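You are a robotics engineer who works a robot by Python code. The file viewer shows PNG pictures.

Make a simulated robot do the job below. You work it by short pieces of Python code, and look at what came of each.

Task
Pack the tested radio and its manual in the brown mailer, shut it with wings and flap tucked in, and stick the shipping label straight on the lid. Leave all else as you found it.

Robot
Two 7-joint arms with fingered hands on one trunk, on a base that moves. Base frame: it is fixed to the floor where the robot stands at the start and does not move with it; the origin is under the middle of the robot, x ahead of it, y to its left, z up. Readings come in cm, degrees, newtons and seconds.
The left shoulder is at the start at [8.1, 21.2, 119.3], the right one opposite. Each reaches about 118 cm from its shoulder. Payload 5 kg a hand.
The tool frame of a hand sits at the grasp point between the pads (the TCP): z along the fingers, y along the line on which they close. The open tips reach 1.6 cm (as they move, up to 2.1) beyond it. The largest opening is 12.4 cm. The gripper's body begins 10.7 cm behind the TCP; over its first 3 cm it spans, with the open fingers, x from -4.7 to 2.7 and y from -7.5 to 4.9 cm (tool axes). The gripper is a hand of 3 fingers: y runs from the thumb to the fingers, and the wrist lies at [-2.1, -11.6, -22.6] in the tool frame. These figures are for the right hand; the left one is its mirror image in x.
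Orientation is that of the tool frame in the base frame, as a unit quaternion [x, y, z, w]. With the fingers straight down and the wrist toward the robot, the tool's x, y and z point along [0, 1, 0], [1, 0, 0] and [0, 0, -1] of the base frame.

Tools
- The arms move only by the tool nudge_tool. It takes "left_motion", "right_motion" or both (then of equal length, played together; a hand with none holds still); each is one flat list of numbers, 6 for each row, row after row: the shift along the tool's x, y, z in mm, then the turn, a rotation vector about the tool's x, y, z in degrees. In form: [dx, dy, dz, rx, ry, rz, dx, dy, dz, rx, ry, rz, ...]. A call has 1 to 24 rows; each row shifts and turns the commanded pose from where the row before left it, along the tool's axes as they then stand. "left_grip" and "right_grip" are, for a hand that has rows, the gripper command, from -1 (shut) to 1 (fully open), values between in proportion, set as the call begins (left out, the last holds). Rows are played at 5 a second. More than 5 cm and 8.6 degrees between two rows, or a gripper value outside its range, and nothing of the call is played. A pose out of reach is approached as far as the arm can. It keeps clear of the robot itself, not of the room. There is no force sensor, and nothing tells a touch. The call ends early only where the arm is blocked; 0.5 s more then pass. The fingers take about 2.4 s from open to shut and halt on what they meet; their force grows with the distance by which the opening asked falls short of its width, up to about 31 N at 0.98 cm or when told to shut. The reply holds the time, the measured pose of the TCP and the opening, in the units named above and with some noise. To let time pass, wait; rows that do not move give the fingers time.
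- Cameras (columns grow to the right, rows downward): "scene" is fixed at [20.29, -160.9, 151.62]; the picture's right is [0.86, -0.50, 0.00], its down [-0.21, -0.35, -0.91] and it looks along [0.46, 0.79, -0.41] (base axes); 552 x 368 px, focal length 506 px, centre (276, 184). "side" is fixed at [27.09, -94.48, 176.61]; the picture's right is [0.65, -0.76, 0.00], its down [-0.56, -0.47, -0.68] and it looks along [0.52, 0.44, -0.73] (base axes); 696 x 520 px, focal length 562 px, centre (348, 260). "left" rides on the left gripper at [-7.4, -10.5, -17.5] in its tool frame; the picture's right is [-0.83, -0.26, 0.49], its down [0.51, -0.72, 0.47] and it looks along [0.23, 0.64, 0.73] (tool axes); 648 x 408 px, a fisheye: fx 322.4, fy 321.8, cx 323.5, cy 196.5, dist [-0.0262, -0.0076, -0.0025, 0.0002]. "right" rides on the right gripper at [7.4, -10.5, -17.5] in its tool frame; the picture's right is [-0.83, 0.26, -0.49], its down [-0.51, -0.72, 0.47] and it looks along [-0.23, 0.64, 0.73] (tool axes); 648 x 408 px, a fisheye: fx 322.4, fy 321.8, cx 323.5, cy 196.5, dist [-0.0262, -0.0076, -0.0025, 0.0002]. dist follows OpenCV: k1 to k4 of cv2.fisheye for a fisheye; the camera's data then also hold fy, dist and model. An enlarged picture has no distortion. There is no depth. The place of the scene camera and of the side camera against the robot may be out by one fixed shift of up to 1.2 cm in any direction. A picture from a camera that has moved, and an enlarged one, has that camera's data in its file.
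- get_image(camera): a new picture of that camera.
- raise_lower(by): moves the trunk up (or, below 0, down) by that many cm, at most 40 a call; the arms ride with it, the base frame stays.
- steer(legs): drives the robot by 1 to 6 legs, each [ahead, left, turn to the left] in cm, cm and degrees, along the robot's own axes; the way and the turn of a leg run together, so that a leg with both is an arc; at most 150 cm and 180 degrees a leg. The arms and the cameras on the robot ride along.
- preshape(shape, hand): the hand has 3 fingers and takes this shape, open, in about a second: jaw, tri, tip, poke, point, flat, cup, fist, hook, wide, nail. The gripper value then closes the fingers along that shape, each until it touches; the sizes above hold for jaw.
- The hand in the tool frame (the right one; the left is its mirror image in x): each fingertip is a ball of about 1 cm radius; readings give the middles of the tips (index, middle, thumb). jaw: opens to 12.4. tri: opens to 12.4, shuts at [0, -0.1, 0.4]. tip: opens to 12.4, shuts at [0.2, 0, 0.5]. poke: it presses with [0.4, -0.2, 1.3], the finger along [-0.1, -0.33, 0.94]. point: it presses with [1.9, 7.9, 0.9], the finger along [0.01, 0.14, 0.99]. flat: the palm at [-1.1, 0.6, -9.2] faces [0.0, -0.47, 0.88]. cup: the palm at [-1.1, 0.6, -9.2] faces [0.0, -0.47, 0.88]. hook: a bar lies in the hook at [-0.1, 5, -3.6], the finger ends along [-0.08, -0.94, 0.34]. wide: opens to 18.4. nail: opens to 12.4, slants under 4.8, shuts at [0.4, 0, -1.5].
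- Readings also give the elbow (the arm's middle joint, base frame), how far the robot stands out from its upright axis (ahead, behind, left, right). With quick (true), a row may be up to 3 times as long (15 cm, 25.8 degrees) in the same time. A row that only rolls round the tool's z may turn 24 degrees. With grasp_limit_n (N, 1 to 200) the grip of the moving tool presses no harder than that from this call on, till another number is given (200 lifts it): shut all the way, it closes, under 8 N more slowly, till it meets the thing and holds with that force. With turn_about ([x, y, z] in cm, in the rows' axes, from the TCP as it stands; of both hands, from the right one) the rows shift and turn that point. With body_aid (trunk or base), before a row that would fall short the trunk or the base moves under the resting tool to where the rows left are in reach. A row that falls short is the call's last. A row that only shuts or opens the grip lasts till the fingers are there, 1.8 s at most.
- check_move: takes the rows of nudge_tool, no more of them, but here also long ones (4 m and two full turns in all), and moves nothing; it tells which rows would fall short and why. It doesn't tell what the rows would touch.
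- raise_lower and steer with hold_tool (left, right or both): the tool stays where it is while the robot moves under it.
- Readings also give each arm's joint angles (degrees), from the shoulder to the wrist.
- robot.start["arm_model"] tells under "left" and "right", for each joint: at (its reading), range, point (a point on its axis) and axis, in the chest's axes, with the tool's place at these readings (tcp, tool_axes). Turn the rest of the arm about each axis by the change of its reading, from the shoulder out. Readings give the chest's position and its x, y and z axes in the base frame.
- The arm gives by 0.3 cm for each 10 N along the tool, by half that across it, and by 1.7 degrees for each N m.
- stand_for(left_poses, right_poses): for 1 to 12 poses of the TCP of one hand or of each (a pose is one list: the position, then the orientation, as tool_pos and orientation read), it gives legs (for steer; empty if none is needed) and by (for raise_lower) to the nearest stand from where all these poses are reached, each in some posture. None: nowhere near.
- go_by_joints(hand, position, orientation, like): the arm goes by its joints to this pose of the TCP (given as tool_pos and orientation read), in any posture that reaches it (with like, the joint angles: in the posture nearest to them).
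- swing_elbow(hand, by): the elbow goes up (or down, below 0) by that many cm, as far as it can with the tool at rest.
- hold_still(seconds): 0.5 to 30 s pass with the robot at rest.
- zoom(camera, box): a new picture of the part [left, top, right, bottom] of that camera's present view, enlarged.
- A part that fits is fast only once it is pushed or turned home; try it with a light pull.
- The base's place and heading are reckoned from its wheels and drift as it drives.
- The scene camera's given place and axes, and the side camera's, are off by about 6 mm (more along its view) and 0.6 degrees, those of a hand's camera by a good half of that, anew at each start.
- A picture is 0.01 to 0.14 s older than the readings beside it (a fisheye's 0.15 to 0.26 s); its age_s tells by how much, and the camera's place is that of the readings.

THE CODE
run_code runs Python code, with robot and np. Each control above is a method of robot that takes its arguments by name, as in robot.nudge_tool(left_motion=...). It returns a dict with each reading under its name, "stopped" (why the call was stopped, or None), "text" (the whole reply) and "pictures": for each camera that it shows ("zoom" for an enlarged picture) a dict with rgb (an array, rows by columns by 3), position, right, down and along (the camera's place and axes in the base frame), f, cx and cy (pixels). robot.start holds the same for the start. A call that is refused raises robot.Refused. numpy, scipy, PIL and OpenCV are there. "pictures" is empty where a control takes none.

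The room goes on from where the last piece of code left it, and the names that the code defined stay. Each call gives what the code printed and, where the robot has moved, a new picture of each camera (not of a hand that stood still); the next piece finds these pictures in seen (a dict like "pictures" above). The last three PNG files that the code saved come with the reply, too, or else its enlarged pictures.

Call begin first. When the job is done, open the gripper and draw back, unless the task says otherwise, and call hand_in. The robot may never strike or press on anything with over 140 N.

Request:
begin()

```text
The code runs in /workdir/runs/start0.
time: 0.0
left_tool_pos: [59.97, -5.29, 107.47]
left_orientation: [0.707, 0.707, 0.0, 0.0]
left_gripper_width: 12.36
left_shape: jaw
left_fingertips: [[-0.94, 7.14, 0.47], [1.58, 7.09, 0.63], [0.0, -7.22, 0.22]]
left_joint angles: [124.7, 28.1, -79.1, 126.1, 63.3, -102.0, 92.4]
left_elbow: [51.53, 40.46, 123.27]
right_tool_pos: [43.02, -47.29, 100.45]
right_orientation: [0.707, 0.707, 0.001, 0.001]
right_gripper_width: 12.35
right_shape: jaw
right_fingertips: [[0.87, 7.05, 0.39], [-1.59, 7.2, 0.53], [-0.04, -7.17, 0.18]]
right_joint angles: [41.9, 145.6, -45.1, 142.1, 37.3, -5.0, 88.5]
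right_elbow: [3.1, -50.42, 157.18]
trunk travel left (down, up): [-38.7, 17.6]
robot x, y, heading: [-0.04, 0.08, -0.1]
stands out: [69.5, 27.5, 48.5, 59.6]
chest position: [6.33, 0.11, 120.31]
chest axes: [[0.8616, 0.0, -0.5076], [0.0, 1.0, 0.0], [0.5076, 0.0, 0.8616]]
at 0 s; pictures: scene, right, left, side
```

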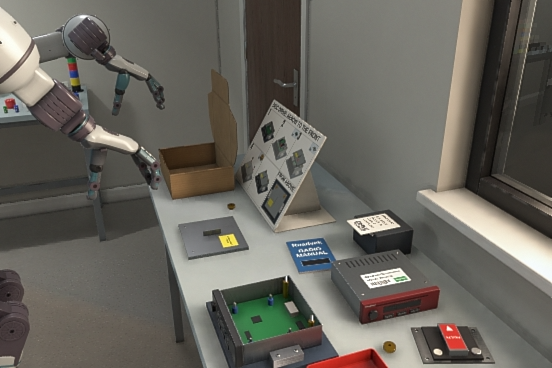

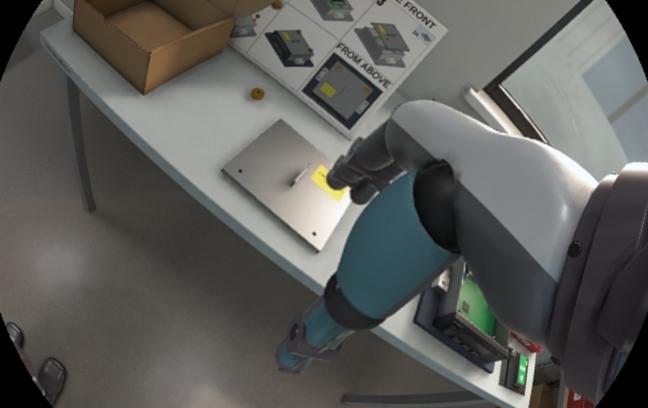

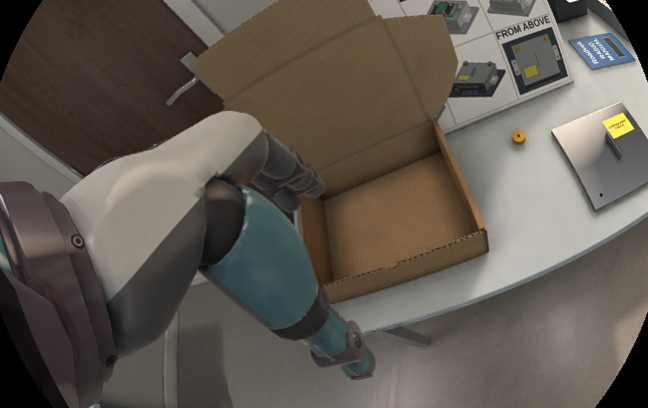

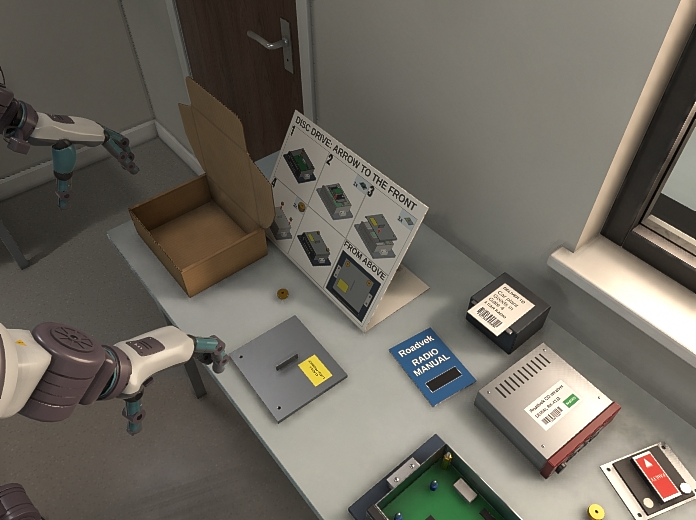

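```python
import numpy as np, cv2
from PIL import Image
print(robot.start.keys())
print(robot.start['arm_model'])
for c,p in robot.start['pictures'].items():
    print(c,{k:(v if k!='rgb' else v.shape) for k,v in p.items()})
r=robot.zoom(camera='side',box=[440,250,640,400]); Image.fromarray(r['pictures']['zoom']['rgb']).save('z1.png')
print({k:(v if k!='rgb' else v.shape) for k,v in r['pictures']['zoom'].items()})
r=robot.zoom(camera='side',box=[100,60,360,310]); Image.fromarray(r['pictures']['zoom']['rgb']).save('z2.png')
r=robot.zoom(camera='scene',box=[270,190,470,340]); Image.fromarray(r['pictures']['zoom']['rgb']).save('z3.png')
```

```text
dict_keys(['stopped', 'text', 'time', 'left_tool_pos', 'left_orientation', 'left_gripper_width', 'left_shape', 'left_fingertips', 'left_joint angles', 'left_elbow', 'right_tool_pos', 'right_orientation', 'right_gripper_width', 'right_shape', 'right_fingertips', 'right_joint angles', 'right_elbow', 'trunk travel left (down, up)', 'robot x, y, heading', 'stands out', 'chest position', 'chest axes', 'pictures', 'arm_model'])
{'left': {'at': [124.7, 28.14, -79.12, 126.14, 63.26, -101.97, 92.37], 'range': [[-66.0, 170.0], [-23.0, 147.0], [-147.0, 147.0], [2.0, 144.0], [-164.0, 164.0], [-115.0, 115.0], [-172.0, 172.0]], 'point': [[2.0, 12.79, 0.0], [2.0, 21.17, 0.0], [12.4, 27.94, 7.2], [37.66, 40.62, 25.52], [37.42, 26.34, 28.46], [31.2, -3.01, 29.72], [36.29, -3.01, 27.62]], 'axis': [[0.0, -1.0, 0.0], [-0.5693, 0.0, 0.8221], [-0.725, -0.4716, -0.502], [0.6323, -0.1665, -0.7567], [0.207, 0.9774, -0.0422], [-0.3823, 0.0411, -0.9231], [-0.9239, 0.0, 0.3826]], 'slides': [False, False, False, False, False, False, False], 'tcp': [52.63, -5.14, 16.17], 'tool_axes': [[0.0, 1.0, -0.0002], [0.8616, 0.0001, 0.5076], [0.5076, -0.0001, -0.8616]]},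 'right': {'at': [41.89, 145.56, -45.14, 142.06, 37.25, -4.99, 88.52], 'range': [[-66.0, 170.0], [-23.0, 147.0], [-147.0, 147.0], [2.0, 144.0], [-164.0, 164.0], [-115.0, 115.0], [-172.0, 172.0]], 'point': [[2.0, -12.8, 0.0], [2.0, -21.17, 0.0], [-5.9, -29.29, 8.81], [-21.5, -50.33, 29.99], [-7.44, -52.01, 26.49], [20.23, -49.41, 15.14], [25.32, -49.41, 13.04]], 'axis': [[0.0, -1.0, 0.0], [-0.7444, 0.0, -0.6677], [-0.5507, -0.5656, 0.6139], [0.2613, 0.5817, 0.7703], [0.9217, 0.0867, -0.3781], [0.3815, -0.0265, 0.924], [0.9243, -0.0003, -0.3817]], 'slides': [False, False, False, False, False, False, False], 'tcp': [41.67, -47.28, 1.61], 'tool_axes': [[0.0005, 1.0, 0.0006], [0.8611, -0.0008, 0.5085], [0.5085, 0.0002, -0.8611]]}}
scene {'position': array([  20.29, -160.9 ,  151.62]), 'right': array([ 0.8642, -0.5031,  0.    ]), 'down': array([-0.2053, -0.3526, -0.913 ]), 'along': array([ 0.4593,  0.789 , -0.408 ]), 'f': 505.5, 'cx': 276.0, 'cy': 184.0, 'age_s': 0.074, 'rgb': (368, 552, 3)}
right {'position': array([ 32.61, -39.88, 117.89]), 'right': array([ 0.2607, -0.8303,  0.4926]), 'down': array([-0.7229, -0.5062, -0.4704]), 'along': array([ 0.6398, -0.2334, -0.7322]), 'f': 322.4, 'cx': 323.5, 'cy': 196.5, 'fy': 321.8, 'dist': array([-0.0262, -0.0076, -0.0025,  0.0002]), 'model': 'fisheye', 'age_s': 0.181, 'rgb': (408, 648, 3)}
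left {'position': array([ 49.37, -12.53, 124.83]), 'right': array([-0.2615, -0.8303, -0.4921]), 'down': array([-0.7212,  0.5069, -0.4721]), 'along': array([ 0.6414,  0.2315, -0.7313]), 'f': 322.4, 'cx': 323.5, 'cy': 196.5, 'fy': 321.8, 'dist': array([-0.0262, -0.0076, -0.0025,  0.0002]), 'model': 'fisheye', 'age_s': 0.172, 'rgb': (408, 648, 3)}
side {'position': array([ 27.09, -94.48, 176.61]), 'right': array([ 0.6462, -0.7631,  0.    ]), 'down': array([-0.56  , -0.4742, -0.6794]), 'along': array([ 0.5185,  0.4391, -0.7338]), 'f': 562.4, 'cx': 348.0, 'cy': 260.0, 'age_s': 0.092, 'rgb': (520, 696, 3)}
{'position': array([ 27.09, -94.48, 176.61]), 'right': array([ 0.6462, -0.7631,  0.    ]), 'down': array([-0.56  , -0.4742, -0.6794]), 'along': array([ 0.5185,  0.4391, -0.7338]), 'f': 1949.6, 'cx': -317.6, 'cy': 34.7, 'age_s': 0.092, 'rgb': (520, 696, 3)}
at 0 s; pictures: z1.png, z2.png, z3.png
```

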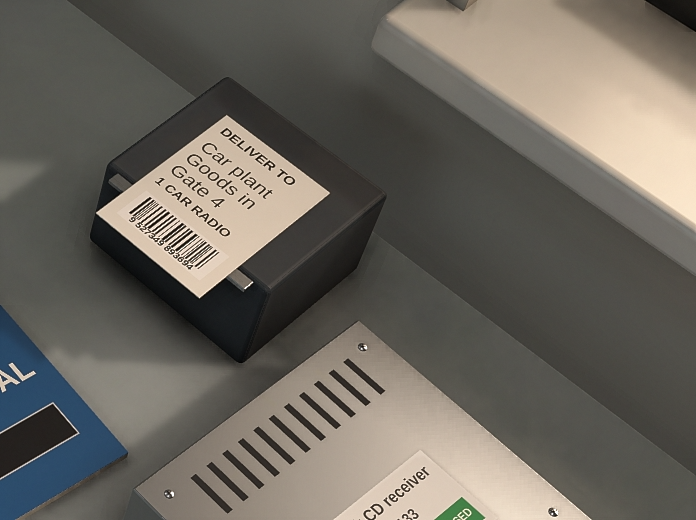

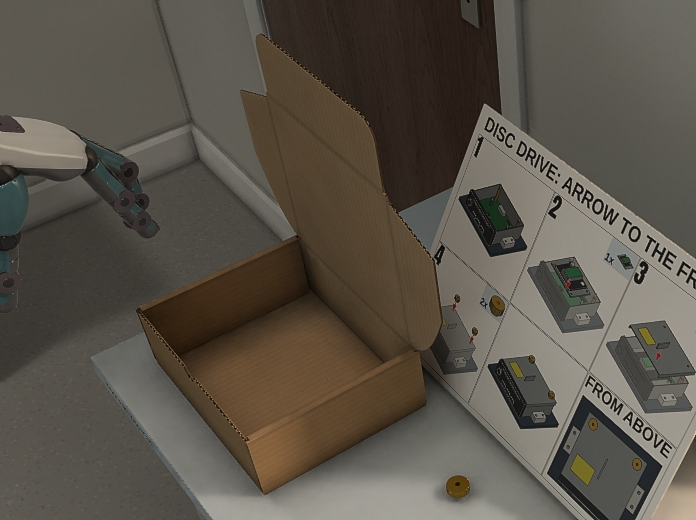

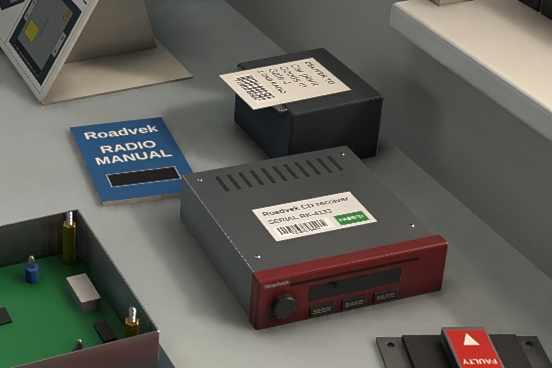

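```python
from scipy.spatial.transform import Rotation as Rot
np.set_printoptions(precision=2,suppress=True,linewidth=150)
def ray(p,u,v):
    if p.get('model')=='fisheye':
        K=np.array([[p['f'],0,p['cx']],[0,p['fy'],p['cy']],[0,0,1.]])
        x,y=cv2.fisheye.undistortPoints(np.array([[[u,v]]],float),K,np.array(p['dist'],float))[0,0]
    else:
        x=(u-p['cx'])/p['f']; y=(v-p['cy'])/p['f']
    d=x*np.array(p['right'])+y*np.array(p['down'])+np.array(p['along'])
    return np.array(p['position'],float),d/np.linalg.norm(d)
def onz(p,u,v,z):
    o,d=ray(p,u,v); return o+d*(z-o[2])/d[2]
def onplane(p,u,v,pt,n):
    o,d=ray(p,u,v); return o+d*np.dot(np.array(pt)-o,n)/np.dot(d,n)
def tri(*obs):
    A=np.zeros((3,3));b=np.zeros(3);rs=[]
    for p,u,v in obs:
        o,d=ray(p,u,v);M=np.eye(3)-np.outer(d,d);A+=M;b+=M@o;rs.append((o,M))
    X=np.linalg.solve(A,b)
    return X,np.array([np.linalg.norm(M@(X-o)) for o,M in rs])
def proj(p,X):
    d=np.array(X,float)-p['position'];c=np.array([d@p['right'],d@p['down'],d@p['along']])
    if p.get('model')=='fisheye':
        r=np.hypot(c[0],c[1]);th=np.arctan2(r,c[2]);k=p['dist']
        td=th*(1+k[0]*th**2+k[1]*th**4+k[2]*th**6+k[3]*th**8)
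        return np.array([p['cx']+p['f']*td*c[0]/r,p['cy']+p['fy']*td*c[1]/r])
    return np.array([p['cx']+p['f']*c[0]/c[2],p['cy']+p['f']*c[1]/c[2]])
Z={}
def zm(name,cam,box,up=1):
    r=robot.zoom(camera=cam,box=[int(b) for b in box]);p=r['pictures']['zoom'];Z[name]=p
    im=Image.fromarray(p['rgb'])
    im.save(name+'.png');return p
zm('a1','scene',[140,60,290,210])
zm('a2','side',[110,160,290,300])
zm('a3','left',[260,110,520,320])
```

```text
at 0 s; pictures: a1.png, a2.png, a3.png
```

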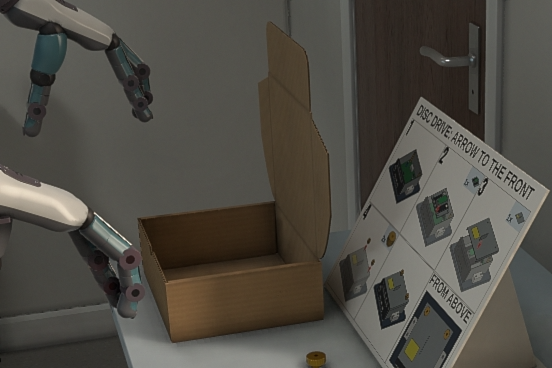

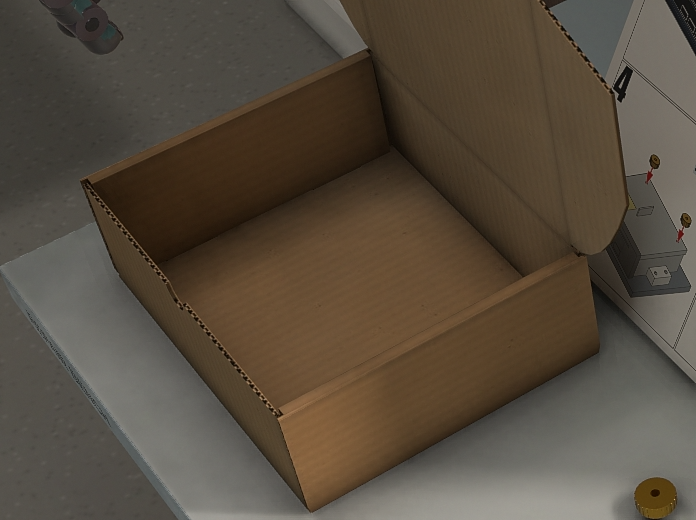

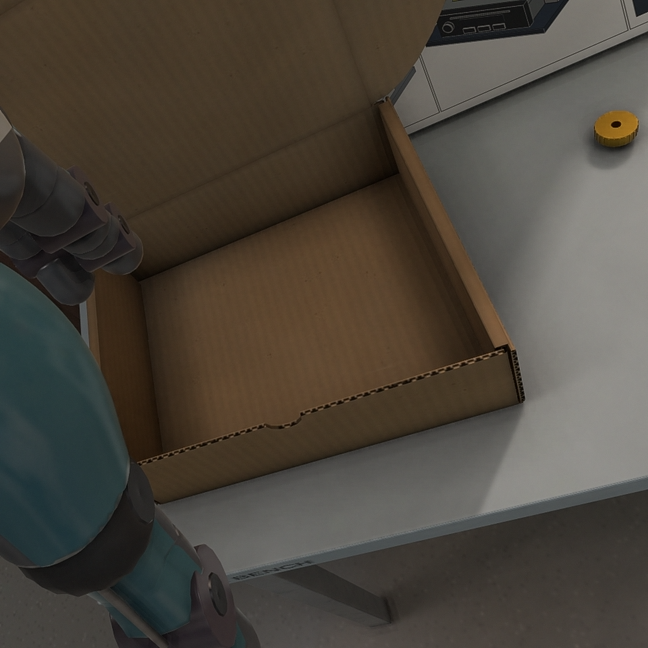

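```python
a1,a2,a3=Z['a1'],Z['a2'],Z['a3']
pts={'FRbot':[(a1,172,342),(a2,311,512),(a3,523,402)],
'FRtop':[(a1,165,282),(a2,279,417),(a3,514,347)],
'FLtop':[(a1,138,218),(a2,82,181)],
'BRbot':[(a1,324,319),(a2,599,351)],
'BRtop':[(a1,321,263),(a2,586,255),(a3,387,99)],
'BLtop':[(a1,275,202),(a2,370,50)],
'nut':[(a1,316,356),(a2,655,493),(a3,616,124)],
'BLin':[(a1,277,253),(a2,391,146),(a3,139,281)]}
for k,v in pts.items(): print(k,*tri(*v))
zm('b1','side',[460,330,640,490])
zm('b2','scene',[320,235,450,335])
zm('b3','side',[370,260,570,420])
```

```text
FRbot [ 64.01 -18.39  81.01] [0.94 0.25 0.71]
FRtop [ 63.88 -18.48  89.55] [0.87 0.22 0.69]
FLtop [68.91  6.84 89.4 ] [0.61 0.61]
BRbot [ 84.66 -21.67  80.86] [0.67 0.67]
BRtop [ 84.09 -21.98  88.95] [1.05 0.37 1.12]
BLtop [89.08  3.47 89.24] [0.61 0.61]
nut [ 77.49 -33.51  81.91] [1.05 0.28 0.94]
BLin [87.93  2.06 81.47] [1.06 0.57 1.04]
at 0 s; pictures: b1.png, b2.png, b3.png
```

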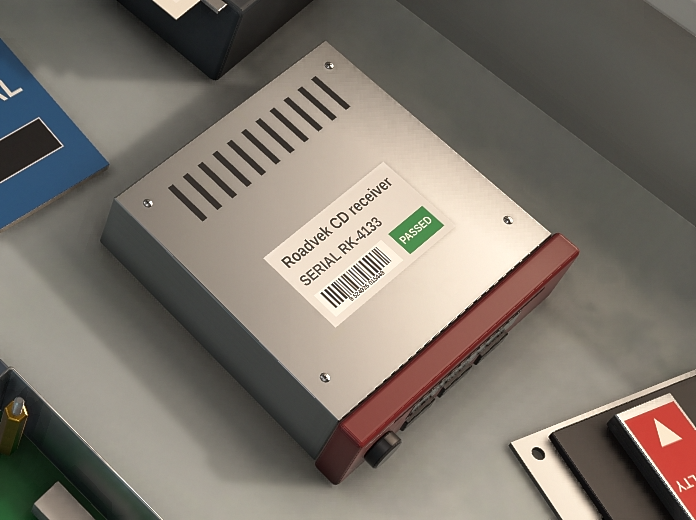

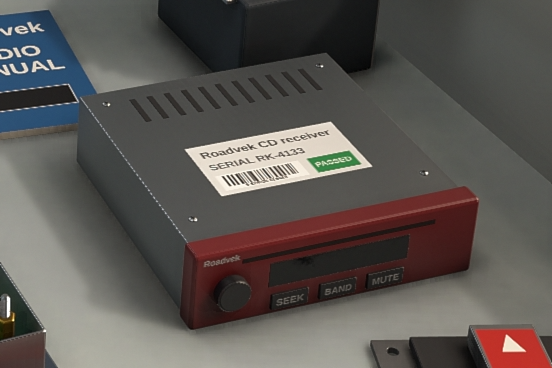

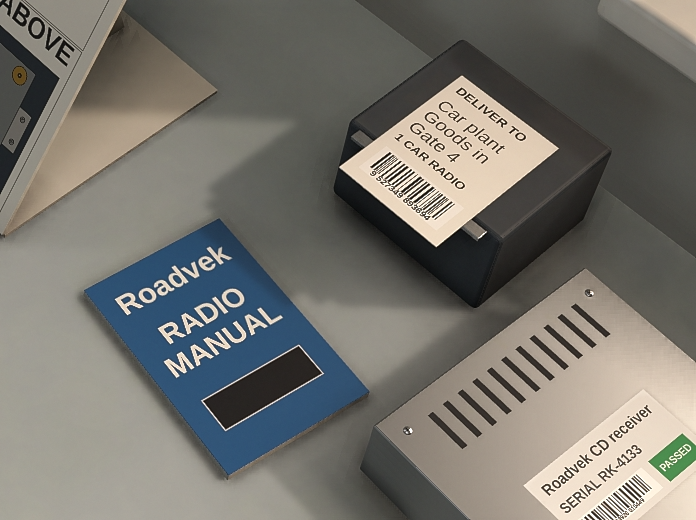

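```python
b1,b2,b3=Z['b1'],Z['b2'],Z['b3']
p3=zm('b4','scene',[280,200,420,290])
pts={'r_BL':[(b1,116,198),(b2,79,97)],
'r_BR':[(b1,326,41),(b2,326,54)],
'r_BLbot':[(b1,101,240),(b2,77,163)],
'r_FLtop':[(b1,360,447),(b2,192,250)],
'r_FRtop':[(b1,579,253),(b2,478,197)],
'r_FLbot':[(b1,336,485),(b2,192,330)],
'knob':[(b1,386,452),(b2,235,296)],
's1':[(b1,148,203),(b2,106,104)],
's2':[(b1,329,66),(b2,319,66)],
's3':[(b1,508,220),(b2,424,173)],
's4':[(b1,324,377),(b2,193,218)],
}
for k,v in pts.items(): print(k,*tri(*v))
zm('b5','scene',[150,200,290,290])
zm('b6','side',[220,270,380,430])
```

```text
r_BL [ 82.59 -79.13  85.62] [0.53 0.53]
r_BR [ 99.95 -83.21  85.58] [0.6 0.6]
r_BLbot [ 82.81 -79.02  80.39] [0.53 0.53]
r_FLtop [ 78.01 -96.03  86.37] [0.61 0.61]
r_FRtop [  95.9  -100.29   86.05] [0.68 0.68]
r_FLbot [ 78.5  -96.07  80.61] [0.59 0.59]
knob [ 80.47 -97.23  83.03] [0.59 0.59]
s1 [ 83.55 -80.67  85.6 ] [0.59 0.59]
s2 [ 98.41 -84.18  85.64] [0.61 0.61]
s3 [ 95.55 -96.49  85.6 ] [0.61 0.61]
s4 [ 80.67 -92.92  85.58] [0.62 0.62]
at 0 s; pictures: b4.png, b5.png, b6.png
```

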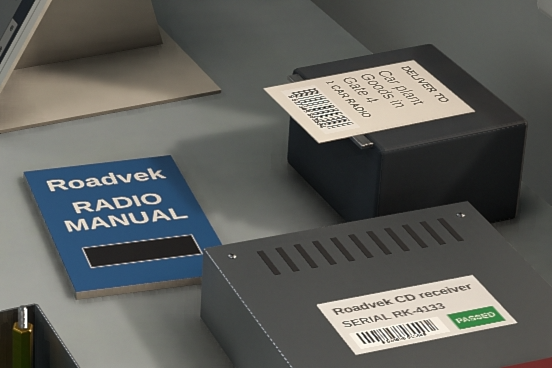

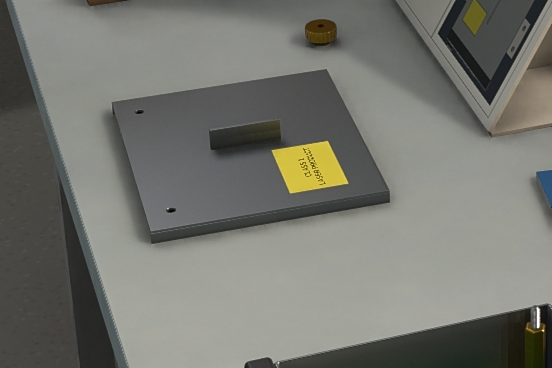

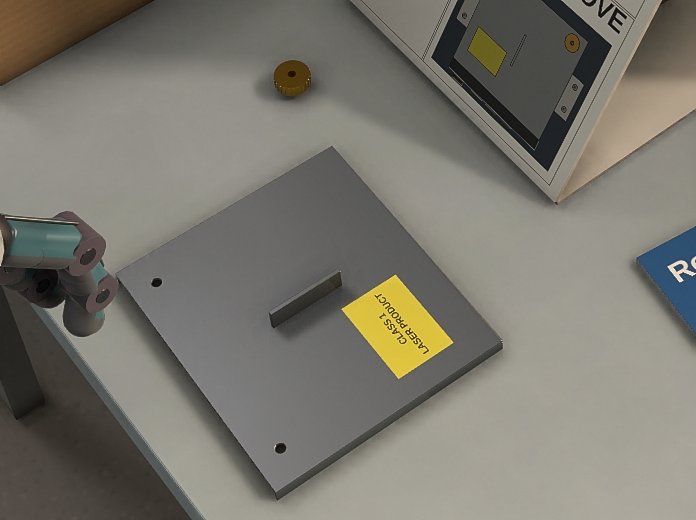

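```python
b4,b5,b6=Z['b4'],Z['b5'],Z['b6']
pts={'m_TL':[(b3,85,290),(b4,23,172)],
'm_TR':[(b3,219,219),(b4,170,155)],
'm_BLtop':[(b3,227,474),(b4,76,292)],
'm_BLbot':[(b3,227,480),(b4,77,299)],
'l_BL':[(b3,339,167),(b4,264,87)],
'l_BR':[(b3,436,247),(b4,318,142)],
'l_TR':[(b3,558,148),(b4,475,111)],
'l_TL':[(b3,462,75),(b4,413,60)],
'd_FRtop':[(b3,502,238),(b4,381,148)],
'd_BRtop':[(b3,611,152),(b4,526,122)],
'd_FRbot':[(b3,476,307),(b4,376,236)],
'cover1':[(b6,117,273),(b5,112,102)],
'cover2':[(b6,332,147),(b5,326,69)],
'cover3':[(b6,502,341),(b5,389,192)],
'cover4':[(b6,277,492),(b5,151,232)],
'sign_bot':[(b6,556,203),(b5,491,135)],
}
for k,v in pts.items(): print(k,*tri(*v))
print('m_BR',onz(b3,369,393,81.2))
zm('c1','side',[160,60,300,250])
zm('c2','scene',[180,60,270,190])
zm('c3','left',[170,0,480,200])
```

```text
m_TL [ 81.76 -59.62  81.21] [0.56 0.56]
m_TR [ 91.68 -62.9   81.24] [0.63 0.63]
m_BLtop [ 77.18 -73.46  81.02] [0.6 0.6]
m_BLbot [ 77.14 -73.58  80.57] [0.64 0.64]
l_BL [ 94.93 -68.62  88.33] [0.67 0.67]
l_BR [ 93.54 -76.11  88.26] [0.61 0.61]
l_TR [104.93 -78.09  88.23] [0.64 0.64]
l_TL [106.22 -70.64  88.32] [0.61 0.61]
d_FRtop [ 96.51 -78.75  88.3 ] [0.55 0.55]
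d_BRtop [106.89 -80.71  88.11] [0.66 0.66]
d_FRbot [ 96.26 -78.96  81.83] [0.85 0.85]
cover1 [ 59.91 -36.09  81.66] [0.53 0.53]
cover2 [ 75.49 -39.46  81.71] [0.61 0.61]
cover3 [ 71.71 -57.11  81.39] [0.57 0.57]
cover4 [ 56.05 -53.78  81.47] [0.52 0.52]
sign_bot [ 82.01 -52.95  80.76] [0.62 0.62]
m_BR [ 86.26 -76.82  81.2 ]
at 0 s; pictures: c1.png, c2.png, c3.png
```

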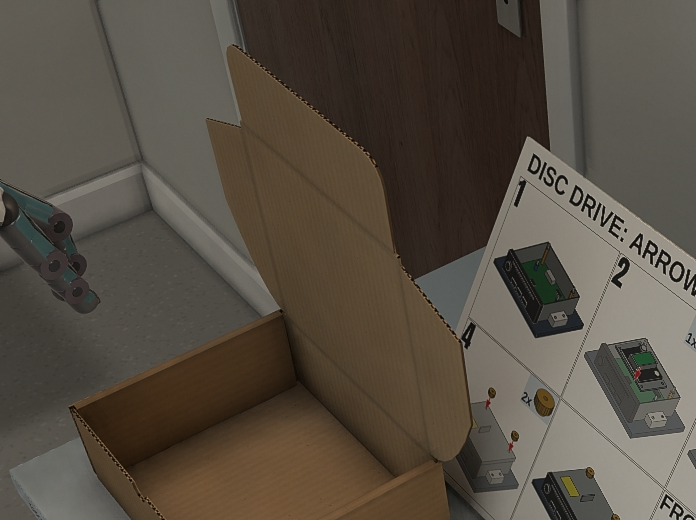

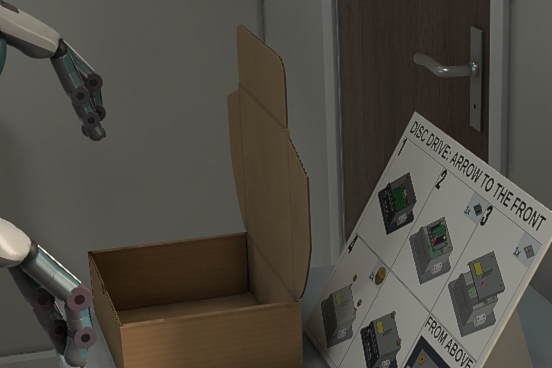

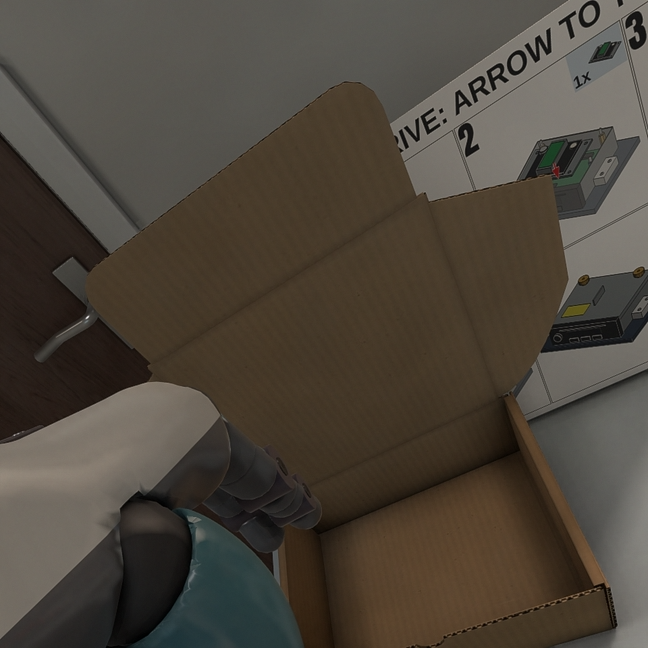

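```python
import time
S={'r':robot.start}
CMD={}
def pose(h,r=None):
    r=r or S['r']; return np.array(r[h+'_tool_pos'],float),Rot.from_quat(r[h+'_orientation'])
def sync(h=None):
    for k in ([h] if h else ['left','right']): CMD[k]=pose(k)
def upd(r,show=True,resync=False):
    S['r']=r
    if resync: sync()
    if r.get('stopped'): print('STOPPED:',r['stopped'])
    if show: st()
    return r
def st():
    r=S['r']
    for h in ['left','right']:
        p,R=pose(h);e=p-CMD[h][0];er=np.degrees((R*CMD[h][1].inv()).as_rotvec())
        print(h[0].upper(),p,'err',e,er,'w',r[h+'_gripper_width'],'elb',np.array(r[h+'_elbow']),'q',np.round(r[h+'_joint angles']).astype(int))
    print(' t',r['time'],'base',r['robot x, y, heading'],'chest',r['chest position'])
sync()
def mkrows(start,wps,steps):
    p,R=start;rows=[]
    for (p1,R1),n in zip(wps,steps):
        p0,R0=p,R;rv=(R0.inv()*R1).as_rotvec()
        for i in range(1,n+1):
            pn=p0+(np.array(p1)-p0)*i/n;Rn=R0*Rot.from_rotvec(rv*i/n)
            rows.append(list(R.inv().apply(pn-p)*10)+list(np.degrees((R.inv()*Rn).as_rotvec())))
            p,R=pn,Rn
    return rows
def nsteps(start,wps,v,w):
    p,R=start;ns=[]
    for p1,R1 in wps:
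        ns.append(max(1,int(np.ceil(max(np.linalg.norm(np.array(p1)-p)/v,np.degrees((R.inv()*R1).magnitude())/w)-1e-6))));p,R=np.array(p1),R1
    return ns
def norm_wps(h,w):
    if w is None: return None
    if isinstance(w,tuple): w=[w]
    out=[];R=CMD[h][1];p=CMD[h][0]
    for a,b in w:
        if b is not None:R=b
        if a is not None:p=np.array(a,float)
        out.append((p,R))
    return out
def applyrows(start,rows):
    p,R=start
    for r in rows:
        p=p+R.apply(np.array(r[:3])/10);R=R*Rot.from_rotvec(np.radians(r[3:]))
    return p,R
def mv(left=None,right=None,v=3.0,w=6.0,lg=None,rg=None,show=True,**kw):
    W={h:norm_wps(h,x) for h,x in (('left',left),('right',right)) if x is not None}
    ns=np.max([nsteps(CMD[h],W[h],v,w) for h in W],axis=0)
    rows={h:mkrows(CMD[h],W[h],ns) for h in W};N=int(sum(ns))
    for i in range(0,N,24):
        a=dict(kw)
        for h in W:
            a[h+'_motion']=[float(round(x,4)) for r in rows[h][i:i+24] for x in r]
        if lg is not None and 'left' in W:a['left_grip']=float(lg)
        if rg is not None and 'right' in W:a['right_grip']=float(rg)
        r=robot.nudge_tool(**a);S['r']=r
        for h in W: CMD[h]=applyrows(CMD[h],rows[h][i:i+24])
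        if r['stopped']:
            print('STOPPED',r['stopped']);st();print(r['text'][:600])
            for h in W: sync(h)
            raise RuntimeError('stopped')
    if show: st()
    return r
def chk(left=None,right=None):
    a={}
    W={h:norm_wps(h,x) for h,x in (('left',left),('right',right)) if x is not None}
    for h in W:
        a[h+'_motion']=[float(x) for r in mkrows(CMD[h],W[h],[1]*len(W[h])) for x in r]
    r=robot.check_move(**a);print(r['text']);return r
def grip(h,g,**kw):
    r=robot.nudge_tool(**{h+'_motion':[0]*6,h+'_grip':float(g)},**kw);S['r']=r
    print(h,'w',r[h+'_gripper_width'],np.array(r[h+'_fingertips']).tolist(),r['stopped']);return r
def Raxes(y=None,z=None):
    z=np.array(z,float);z/=np.linalg.norm(z);y=np.array(y,float);y-=z*(y@z);y/=np.linalg.norm(y)
    return Rot.from_matrix(np.array([np.cross(y,z),y,z]).T)
def Rdown(yaw):
    a=np.radians(yaw);return Raxes([np.cos(a),np.sin(a),0],[0,0,-1])
def box_around(cam,X,half):
    p=robot.start['pictures'][cam];u,v=proj(p,X);H,Wd=p['rgb'].shape[:2];hw=half*Wd/H
    l=min(max(u-hw,0),Wd-2*hw);t=min(max(v-half,0),H-2*half)
    return [l,t,l+2*hw,t+2*half]
r=upd(robot.preshape(shape='wide',hand='right'));print(r['text'])
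zm('d1','scene',[0,60,240,220])
zm('d2','side',[40,280,280,460])
p=robot.get_image(camera='right')['pictures']['right'];Image.fromarray(p['rgb']).save('d3.png')
```

```text
L [ 59.97  -5.29 107.47] err [0. 0. 0.] [0. 0. 0.] w 12.36 elb [ 51.53  40.46 123.27] q [ 125   28  -79  126   63 -102   92]
R [ 43.02 -47.29 100.46] err [0.   0.   0.01] [0. 0. 0.] w 18.15 elb [  3.1  -50.42 157.18] q [ 42 146 -45 142  37  -5  88]
 t 0.9 base [-0.04, 0.08, -0.1] chest [6.33, 0.11, 120.31]
time: 0.9
left_tool_pos: [59.97, -5.29, 107.47]
left_orientation: [0.707, 0.707, 0.0, 0.0]
left_gripper_width: 12.36
left_shape: jaw
left_fingertips: [[-0.94, 7.14, 0.47], [1.58, 7.09, 0.63], [0.0, -7.22, 0.22]]
left_joint angles: [124.7, 28.1, -79.1, 126.1, 63.3, -102.0, 92.4]
left_elbow: [51.53, 40.46, 123.27]
right_tool_pos: [43.02, -47.29, 100.46]
right_orientation: [0.707, 0.707, 0.001, 0.001]
right_gripper_width: 18.15
right_shape: wide
right_fingertips: [[0.91, 10.05, -1.79], [-1.59, 10.05, -1.72], [0.1, -10.31, -1.96]]
right_joint angles: [41.9, 145.6, -45.1, 142.1, 37.3, -5.0, 88.5]
right_elbow: [3.1, -50.42, 157.18]
trunk travel left (down, up): [-38.7, 17.6]
robot x, y, heading: [-0.04, 0.08, -0.1]
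stands out: [69.5, 27.5, 48.5, 59.6]
chest position: [6.33, 0.11, 120.31]
chest axes: [[0.8616, 0.0, -0.5076], [0.0, 1.0, 0.0], [0.5076, 0.0, 0.8616]]
at 1 s; pictures: scene, right, side, d1.png, d2.png, d3.png
```

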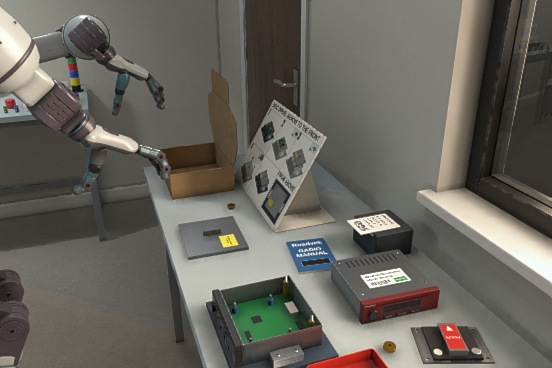

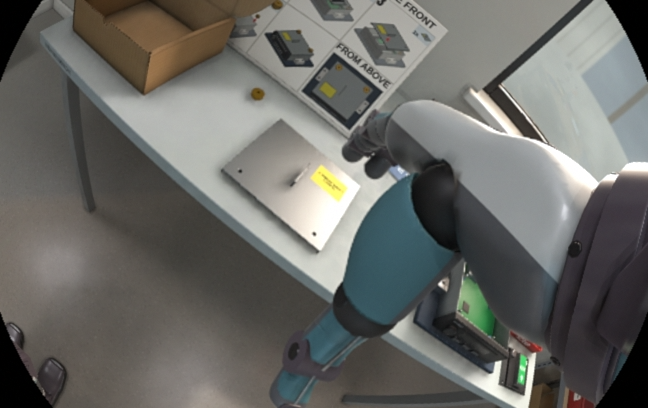

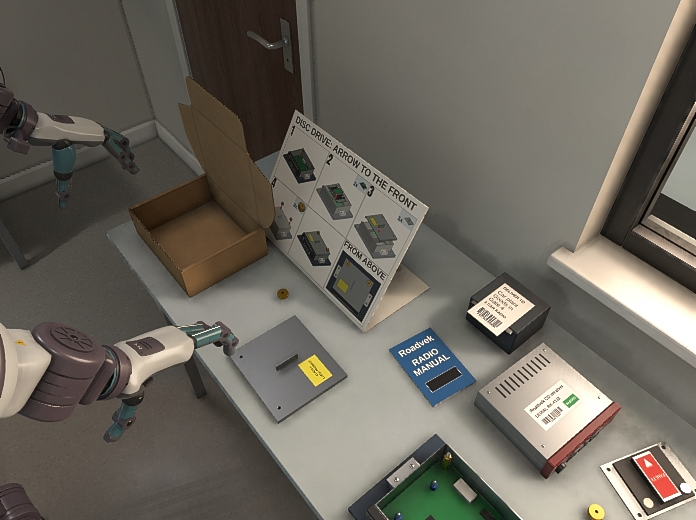

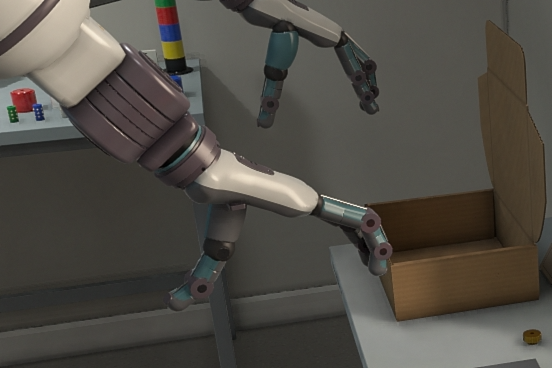

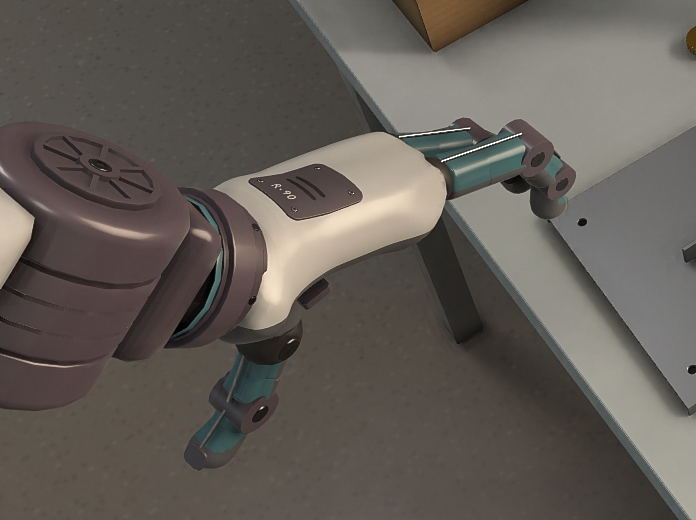

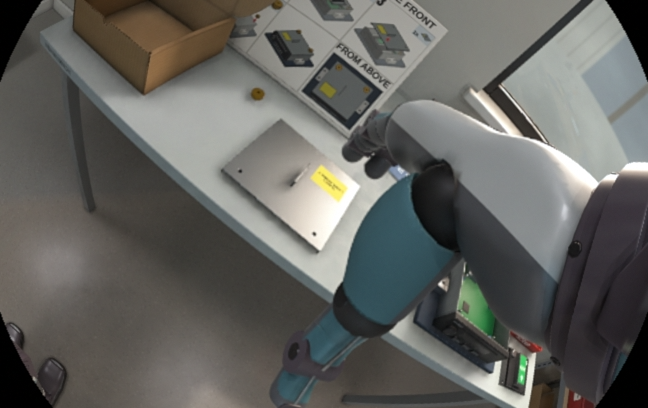

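```python
cs=robot.start['pictures']['scene']['position']
P0=np.array([43,-52,108.])
xd=P0+[0,0,5]-cs;xd/=np.linalg.norm(xd)
yd=np.cross(xd,[0,0,1]);yd/=np.linalg.norm(yd)
Rside=Raxes(yd,np.cross(xd,yd))
mv(right=(P0,Rside))
def ortho(p,h,ax=(1,2),off=0,rng=((-13,16),(-18,4)),s=16,title=''):
    P,R=pose(h);(a0,a1),(b0,b1)=rng
    A,B=np.meshgrid(np.arange(a0,a1,1/s),np.arange(b0,b1,1/s))
    T=np.full(A.shape+(3,),float(off));T[...,ax[0]]=A;T[...,ax[1]]=B
    d=R.apply(T.reshape(-1,3))+P-p['position']
    u=(p['cx']+p['f']*(d@p['right'])/(d@p['along'])).reshape(A.shape);v=(p['cy']+p['f']*(d@p['down'])/(d@p['along'])).reshape(A.shape)
    im=cv2.remap(p['rgb'],u.astype('f4'),v.astype('f4'),cv2.INTER_CUBIC)
    im=(255*(im/255.)**0.7).astype('u1').copy()
    ov=im.copy()
    for a in range(a0,a1):
        if a%2==0: cv2.line(ov,((a-a0)*s,0),((a-a0)*s,im.shape[0]),(255,255,0) if a else (255,0,0),1);cv2.putText(im,str(a),((a-a0)*s+1,10),0,0.33,(255,255,0),1);cv2.putText(ov,str(a),((a-a0)*s+1,10),0,0.33,(255,255,0),1)
    for b in range(b0,b1):
        if b%2==0: cv2.line(ov,(0,(b-b0)*s),(im.shape[1],(b-b0)*s),(255,255,0) if b else (255,0,0),1);cv2.putText(im,str(b),(0,(b-b0)*s-1),0,0.33,(255,255,0),1);cv2.putText(ov,str(b),(0,(b-b0)*s-1),0,0.33,(255,255,0),1)
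    im=cv2.addWeighted(im,0.75,ov,0.25,0)
    for t in S['r'][h+'_fingertips']: cv2.circle(im,(int((t[ax[0]]-a0)*s),int((t[ax[1]]-b0)*s)),s,(0,255,0),1)
    cv2.putText(im,title,(250,35),0,0.6,(255,255,255),2)
    return im
def snap(title):
    P,R=pose('right')
    p=robot.zoom(camera='scene',box=[int(x) for x in box_around('scene',P+R.apply([0,1,-7]),50)])['pictures']['zoom']
    print(title,S['r']['right_gripper_width'],S['r']['right_fingertips'])
    return ortho(p,'right',title=title)
ims=[]
for sh in ['wide','jaw','tip','flat','cup','hook','point','poke','nail']:
    S['r']=robot.preshape(shape=sh,hand='right');S['r']=robot.hold_still(seconds=0.5);ims.append(snap(sh))
Image.fromarray(np.vstack([np.hstack(ims[i:i+3]) for i in (0,3,6)])).save('shapes.png')
```

```text
L [ 59.95  -5.28 107.48] err [-0.02  0.01  0.01] [0. 0. 0.] w 12.36 elb [ 51.53  40.46 123.27] q [ 125   28  -79  126   63 -102   92]
R [ 42.8  -52.11 108.04] err [-0.2  -0.11  0.04] [ 0.16  0.11 -0.18] w 18.38 elb [ -2.31 -49.28 156.79] q [ 50 147 -35 144  68 -34  63]
 t 2.2 base [-0.04, 0.08, -0.1] chest [6.31, 0.12, 120.29]
wide 18.38 [[0.85, 10.06, -1.81], [-1.61, 10.04, -1.78], [-0.02, -10.21, -1.98]]
jaw 12.23 [[0.76, 7.08, 0.44], [-1.59, 7.3, 0.58], [-0.05, -7.18, 0.24]]
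tip 12.08 [[-0.03, 6.91, 0.39], [-1.31, -0.43, -5.6], [0.11, -7.22, 0.22]]
flat 0.0 [[1.67, 11.62, -2.56], [-1.62, 13.0, -2.41], [5.13, 6.96, -5.81]]
cup 5.92 [[2.51, 12.08, -3.16], [-1.34, 13.61, -2.93], [6.7, 4.87, -4.29]]
hook 3.98 [[1.21, 4.25, -2.01], [-1.55, 4.63, -1.29], [6.19, 5.93, -5.09]]
point 0.03 [[1.77, 7.75, 0.05], [-1.41, -0.86, -6.88], [2.31, 3.8, -3.34]]
poke 0.03 [[0.37, 0.17, 0.42], [-1.31, -0.33, -5.72], [0.8, -0.3, -4.85]]
nail 11.79 [[0.03, 7.14, 0.26], [-1.31, -0.33, -5.72], [0.04, -7.22, 0.13]]
at 17 s; pictures: scene, right, side, shapes.png
```

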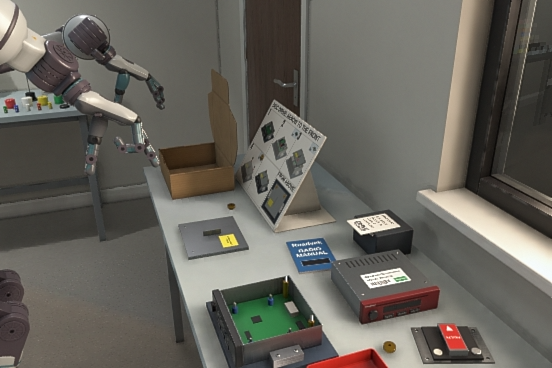

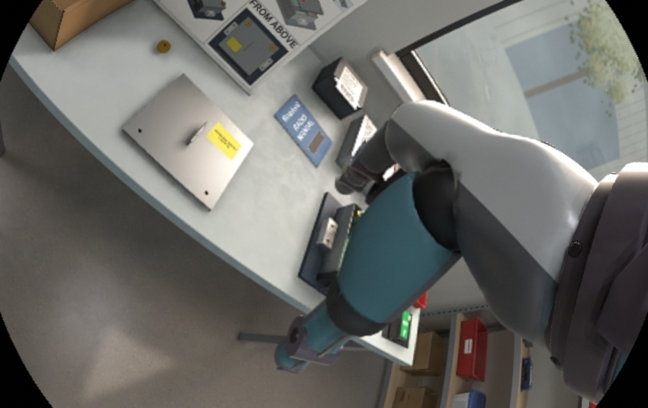

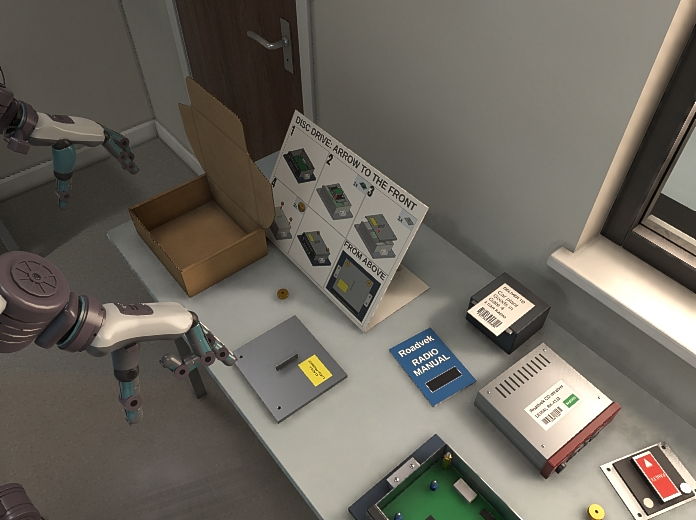

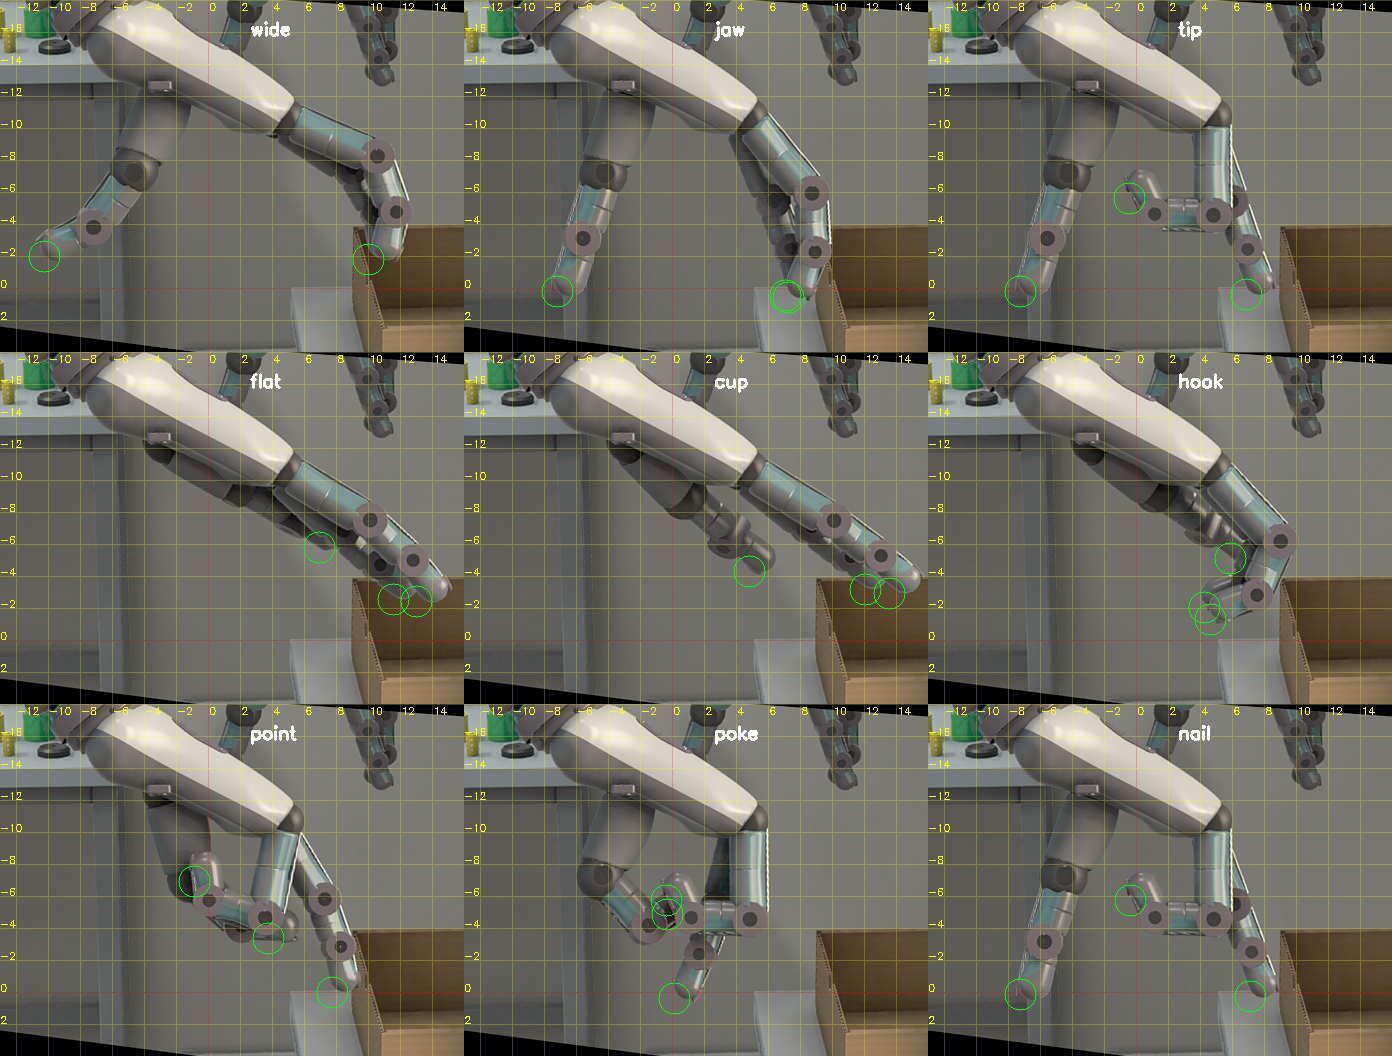

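```python
S['r']=robot.preshape(shape='jaw',hand='right')
c1,c2=Z['c1'],Z['c2'];P=robot.start['pictures']
sTL=tri((c1,528,137),(c2,415,112));sTR=tri((P['side'],430,207),(P['scene'],327,137));sBR=np.array([82.01,-52.95,80.76])
print(sTL,sTR)
sTL,sTR=sTL[0],sTR[0]
su=(sTR-sTL)/np.linalg.norm(sTR-sTL);sv=sTR-sBR;sv-=su*(sv@su);sv/=np.linalg.norm(sv);sn=np.cross(su,sv);print(su,sv,sn)
ps=P['side']
HX,HY=np.array([1.,0,0]),np.array([0,1.,0])
PATCH={'label':(onz(ps,502,308,88.3),HX,HY,3.0),'man':(onz(ps,425,358,81.2),HX,HY,3.5),'man2':(onz(ps,443,380,81.2),HX,HY,3.0),
'rst':(onz(ps,553,403,85.6),HX,HY,3.5),'yel':(onz(ps,315,370,81.6),HX,HY,3.0),
'hole1':(onz(b6,156,282,81.6),HX,HY,1.3),'hole2':(onz(b6,280,448,81.6),HX,HY,1.3),
's1':(onplane(ps,299,163,sTR,sn),su,sv,4.5),'s3':(onplane(ps,376,234,sTR,sn),su,sv,4.5),'s5':(onplane(ps,313,247,sTR,sn),su,sv,4.5),'s6':(onplane(ps,353,281,sTR,sn),su,sv,4.5),
'sT':(onplane(ps,395,193,sTR,sn),su,sv,2.5),'sT0':(onplane(ps,312,131,sTR,sn),su,sv,2.5)}
def rect(p,c,u,v,hs,s=20):
    g=np.arange(-int(hs*s),int(hs*s)+1)/s;A,B=np.meshgrid(g,g)
    d=(c+A[...,None]*u-B[...,None]*v)-p['position']
    U=p['cx']+p['f']*(d@p['right'])/(d@p['along']);V=p['cy']+p['f']*(d@p['down'])/(d@p['along'])
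    return cv2.remap(p['rgb'],U.astype('f4'),V.astype('f4'),cv2.INTER_LINEAR)
def feat(im):
    g=np.log(cv2.cvtColor(im,cv2.COLOR_RGB2GRAY).astype('f4')+15)
    return cv2.GaussianBlur(g,(0,0),2.5)-cv2.GaussianBlur(g,(0,0),10)
def zoom_at(cam,full,X,hs):
    u,v=proj(full,X);H,Wd=full['rgb'].shape[:2]
    d=np.array(X)-full['position']
    if d@full['along']<0.3*np.linalg.norm(d) or not(8<u<Wd-8 and 8<v<H-8): return None
    half=max(full['f']*hs/np.linalg.norm(d),H/12)
    half=min(half,H/2-1)
    l=min(max(u-half,0),Wd-2*half);t=min(max(v-half,0),H-2*half)
    return robot.zoom(camera=cam,box=[int(l),int(t),int(l+2*half),int(t+2*half)])['pictures']['zoom']
REF={}
for k,(c,u,v,hs) in PATCH.items():
    REF[k]=rect(zoom_at('side',ps,c,hs*1.6+2),c,u,v,hs)
Image.fromarray(np.hstack([cv2.resize(x,(120,120)) for x in REF.values()])).save('ref.png')
OBS=[]
def observe(cam,keys=None,mg=2.5,T=None,thr=0.62):
    r=robot.get_image(camera=cam);full=r['pictures'][cam];out=[]
    for k in (keys or PATCH):
        c,u,v,hs=PATCH[k]
        if T is not None: c,u,v=T[0].apply(c)+T[1],T[0].apply(u),T[0].apply(v)
        p=zoom_at(cam,full,c,hs*1.5+mg)
        if p is None: continue
        im=rect(p,c,u,v,hs+mg);m=cv2.matchTemplate(feat(im),feat(REF[k]),cv2.TM_CCOEFF_NORMED)
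        _,sc,_,(i,j)=cv2.minMaxLoc(m)
        if sc<thr or i in(0,m.shape[1]-1) or j in (0,m.shape[0]-1): continue
        di=(m[j,i-1]-m[j,i+1])/(2*(m[j,i-1]-2*m[j,i]+m[j,i+1]));dj=(m[j-1,i]-m[j+1,i])/(2*(m[j-1,i]-2*m[j,i]+m[j+1,i]))
        a=(i+di-(m.shape[1]-1)/2)/20;b=-(j+dj-(m.shape[0]-1)/2)/20
        X=c+a*u+b*v;d=X-p['position'];d/=np.linalg.norm(d)
        Rc=np.array([full['right'],full['down'],full['along']]).T
        out.append(dict(cam=cam,k=k,o=np.array(p['position']),d=d,Rc=Rc,sc=sc,ab=(a,b)))
    print(cam,' '.join('%s:%.2f(%.1f,%.1f)'%(o['k'],o['sc'],*o['ab']) for o in out))
    return out
t0=time.time()
for cam in ['side','scene','left','right']: OBS.append(observe(cam))
print(time.time()-t0)
```

```text
(array([104.16, -14.5 , 107.32]), array([0.63, 0.63])) (array([ 96.67, -55.97, 107.38]), array([0.6, 0.6]))
[-0.18 -0.98  0.  ] [ 0.48 -0.09  0.87] [-0.86  0.16  0.49]
side label:0.96(-0.0,-0.0) man:0.99(0.0,0.0) man2:0.97(0.0,-0.0) rst:0.99(-0.0,-0.0) yel:0.95(-0.0,0.0) hole1:0.96(-0.0,0.0) hole2:0.99(0.0,-0.0) s1:0.99(-0.0,0.0) s3:0.97(0.0,-0.0) s5:0.99(-0.0,0.0) s6:0.96(-0.0,0.0) sT:0.99(-0.0,-0.0) sT0:0.99(0.0,-0.0)
scene label:0.92(1.7,0.2) man:0.97(1.5,0.1) man2:0.95(1.5,0.1) rst:0.80(1.5,0.1) yel:0.91(1.3,0.2) hole2:0.97(1.1,-0.1) s1:0.95(1.0,1.4) s3:0.95(0.6,1.4) s5:0.96(0.8,1.5) s6:0.95(0.6,1.4) sT:0.97(0.6,1.3) sT0:0.92(1.0,1.3)
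left man:0.88(-1.4,1.1) man2:0.87(-1.3,1.3) yel:0.81(-0.7,0.6) s5:0.96(1.5,-0.8) s6:0.95(1.4,-0.8)
right label:0.88(-1.0,0.6) man:0.94(-0.3,0.2) man2:0.90(-0.3,0.3) hole2:0.95(0.1,-0.1) s6:0.95(0.8,0.2)
101.90117979049683
at 27 s; pictures: scene, side, ref.png
```

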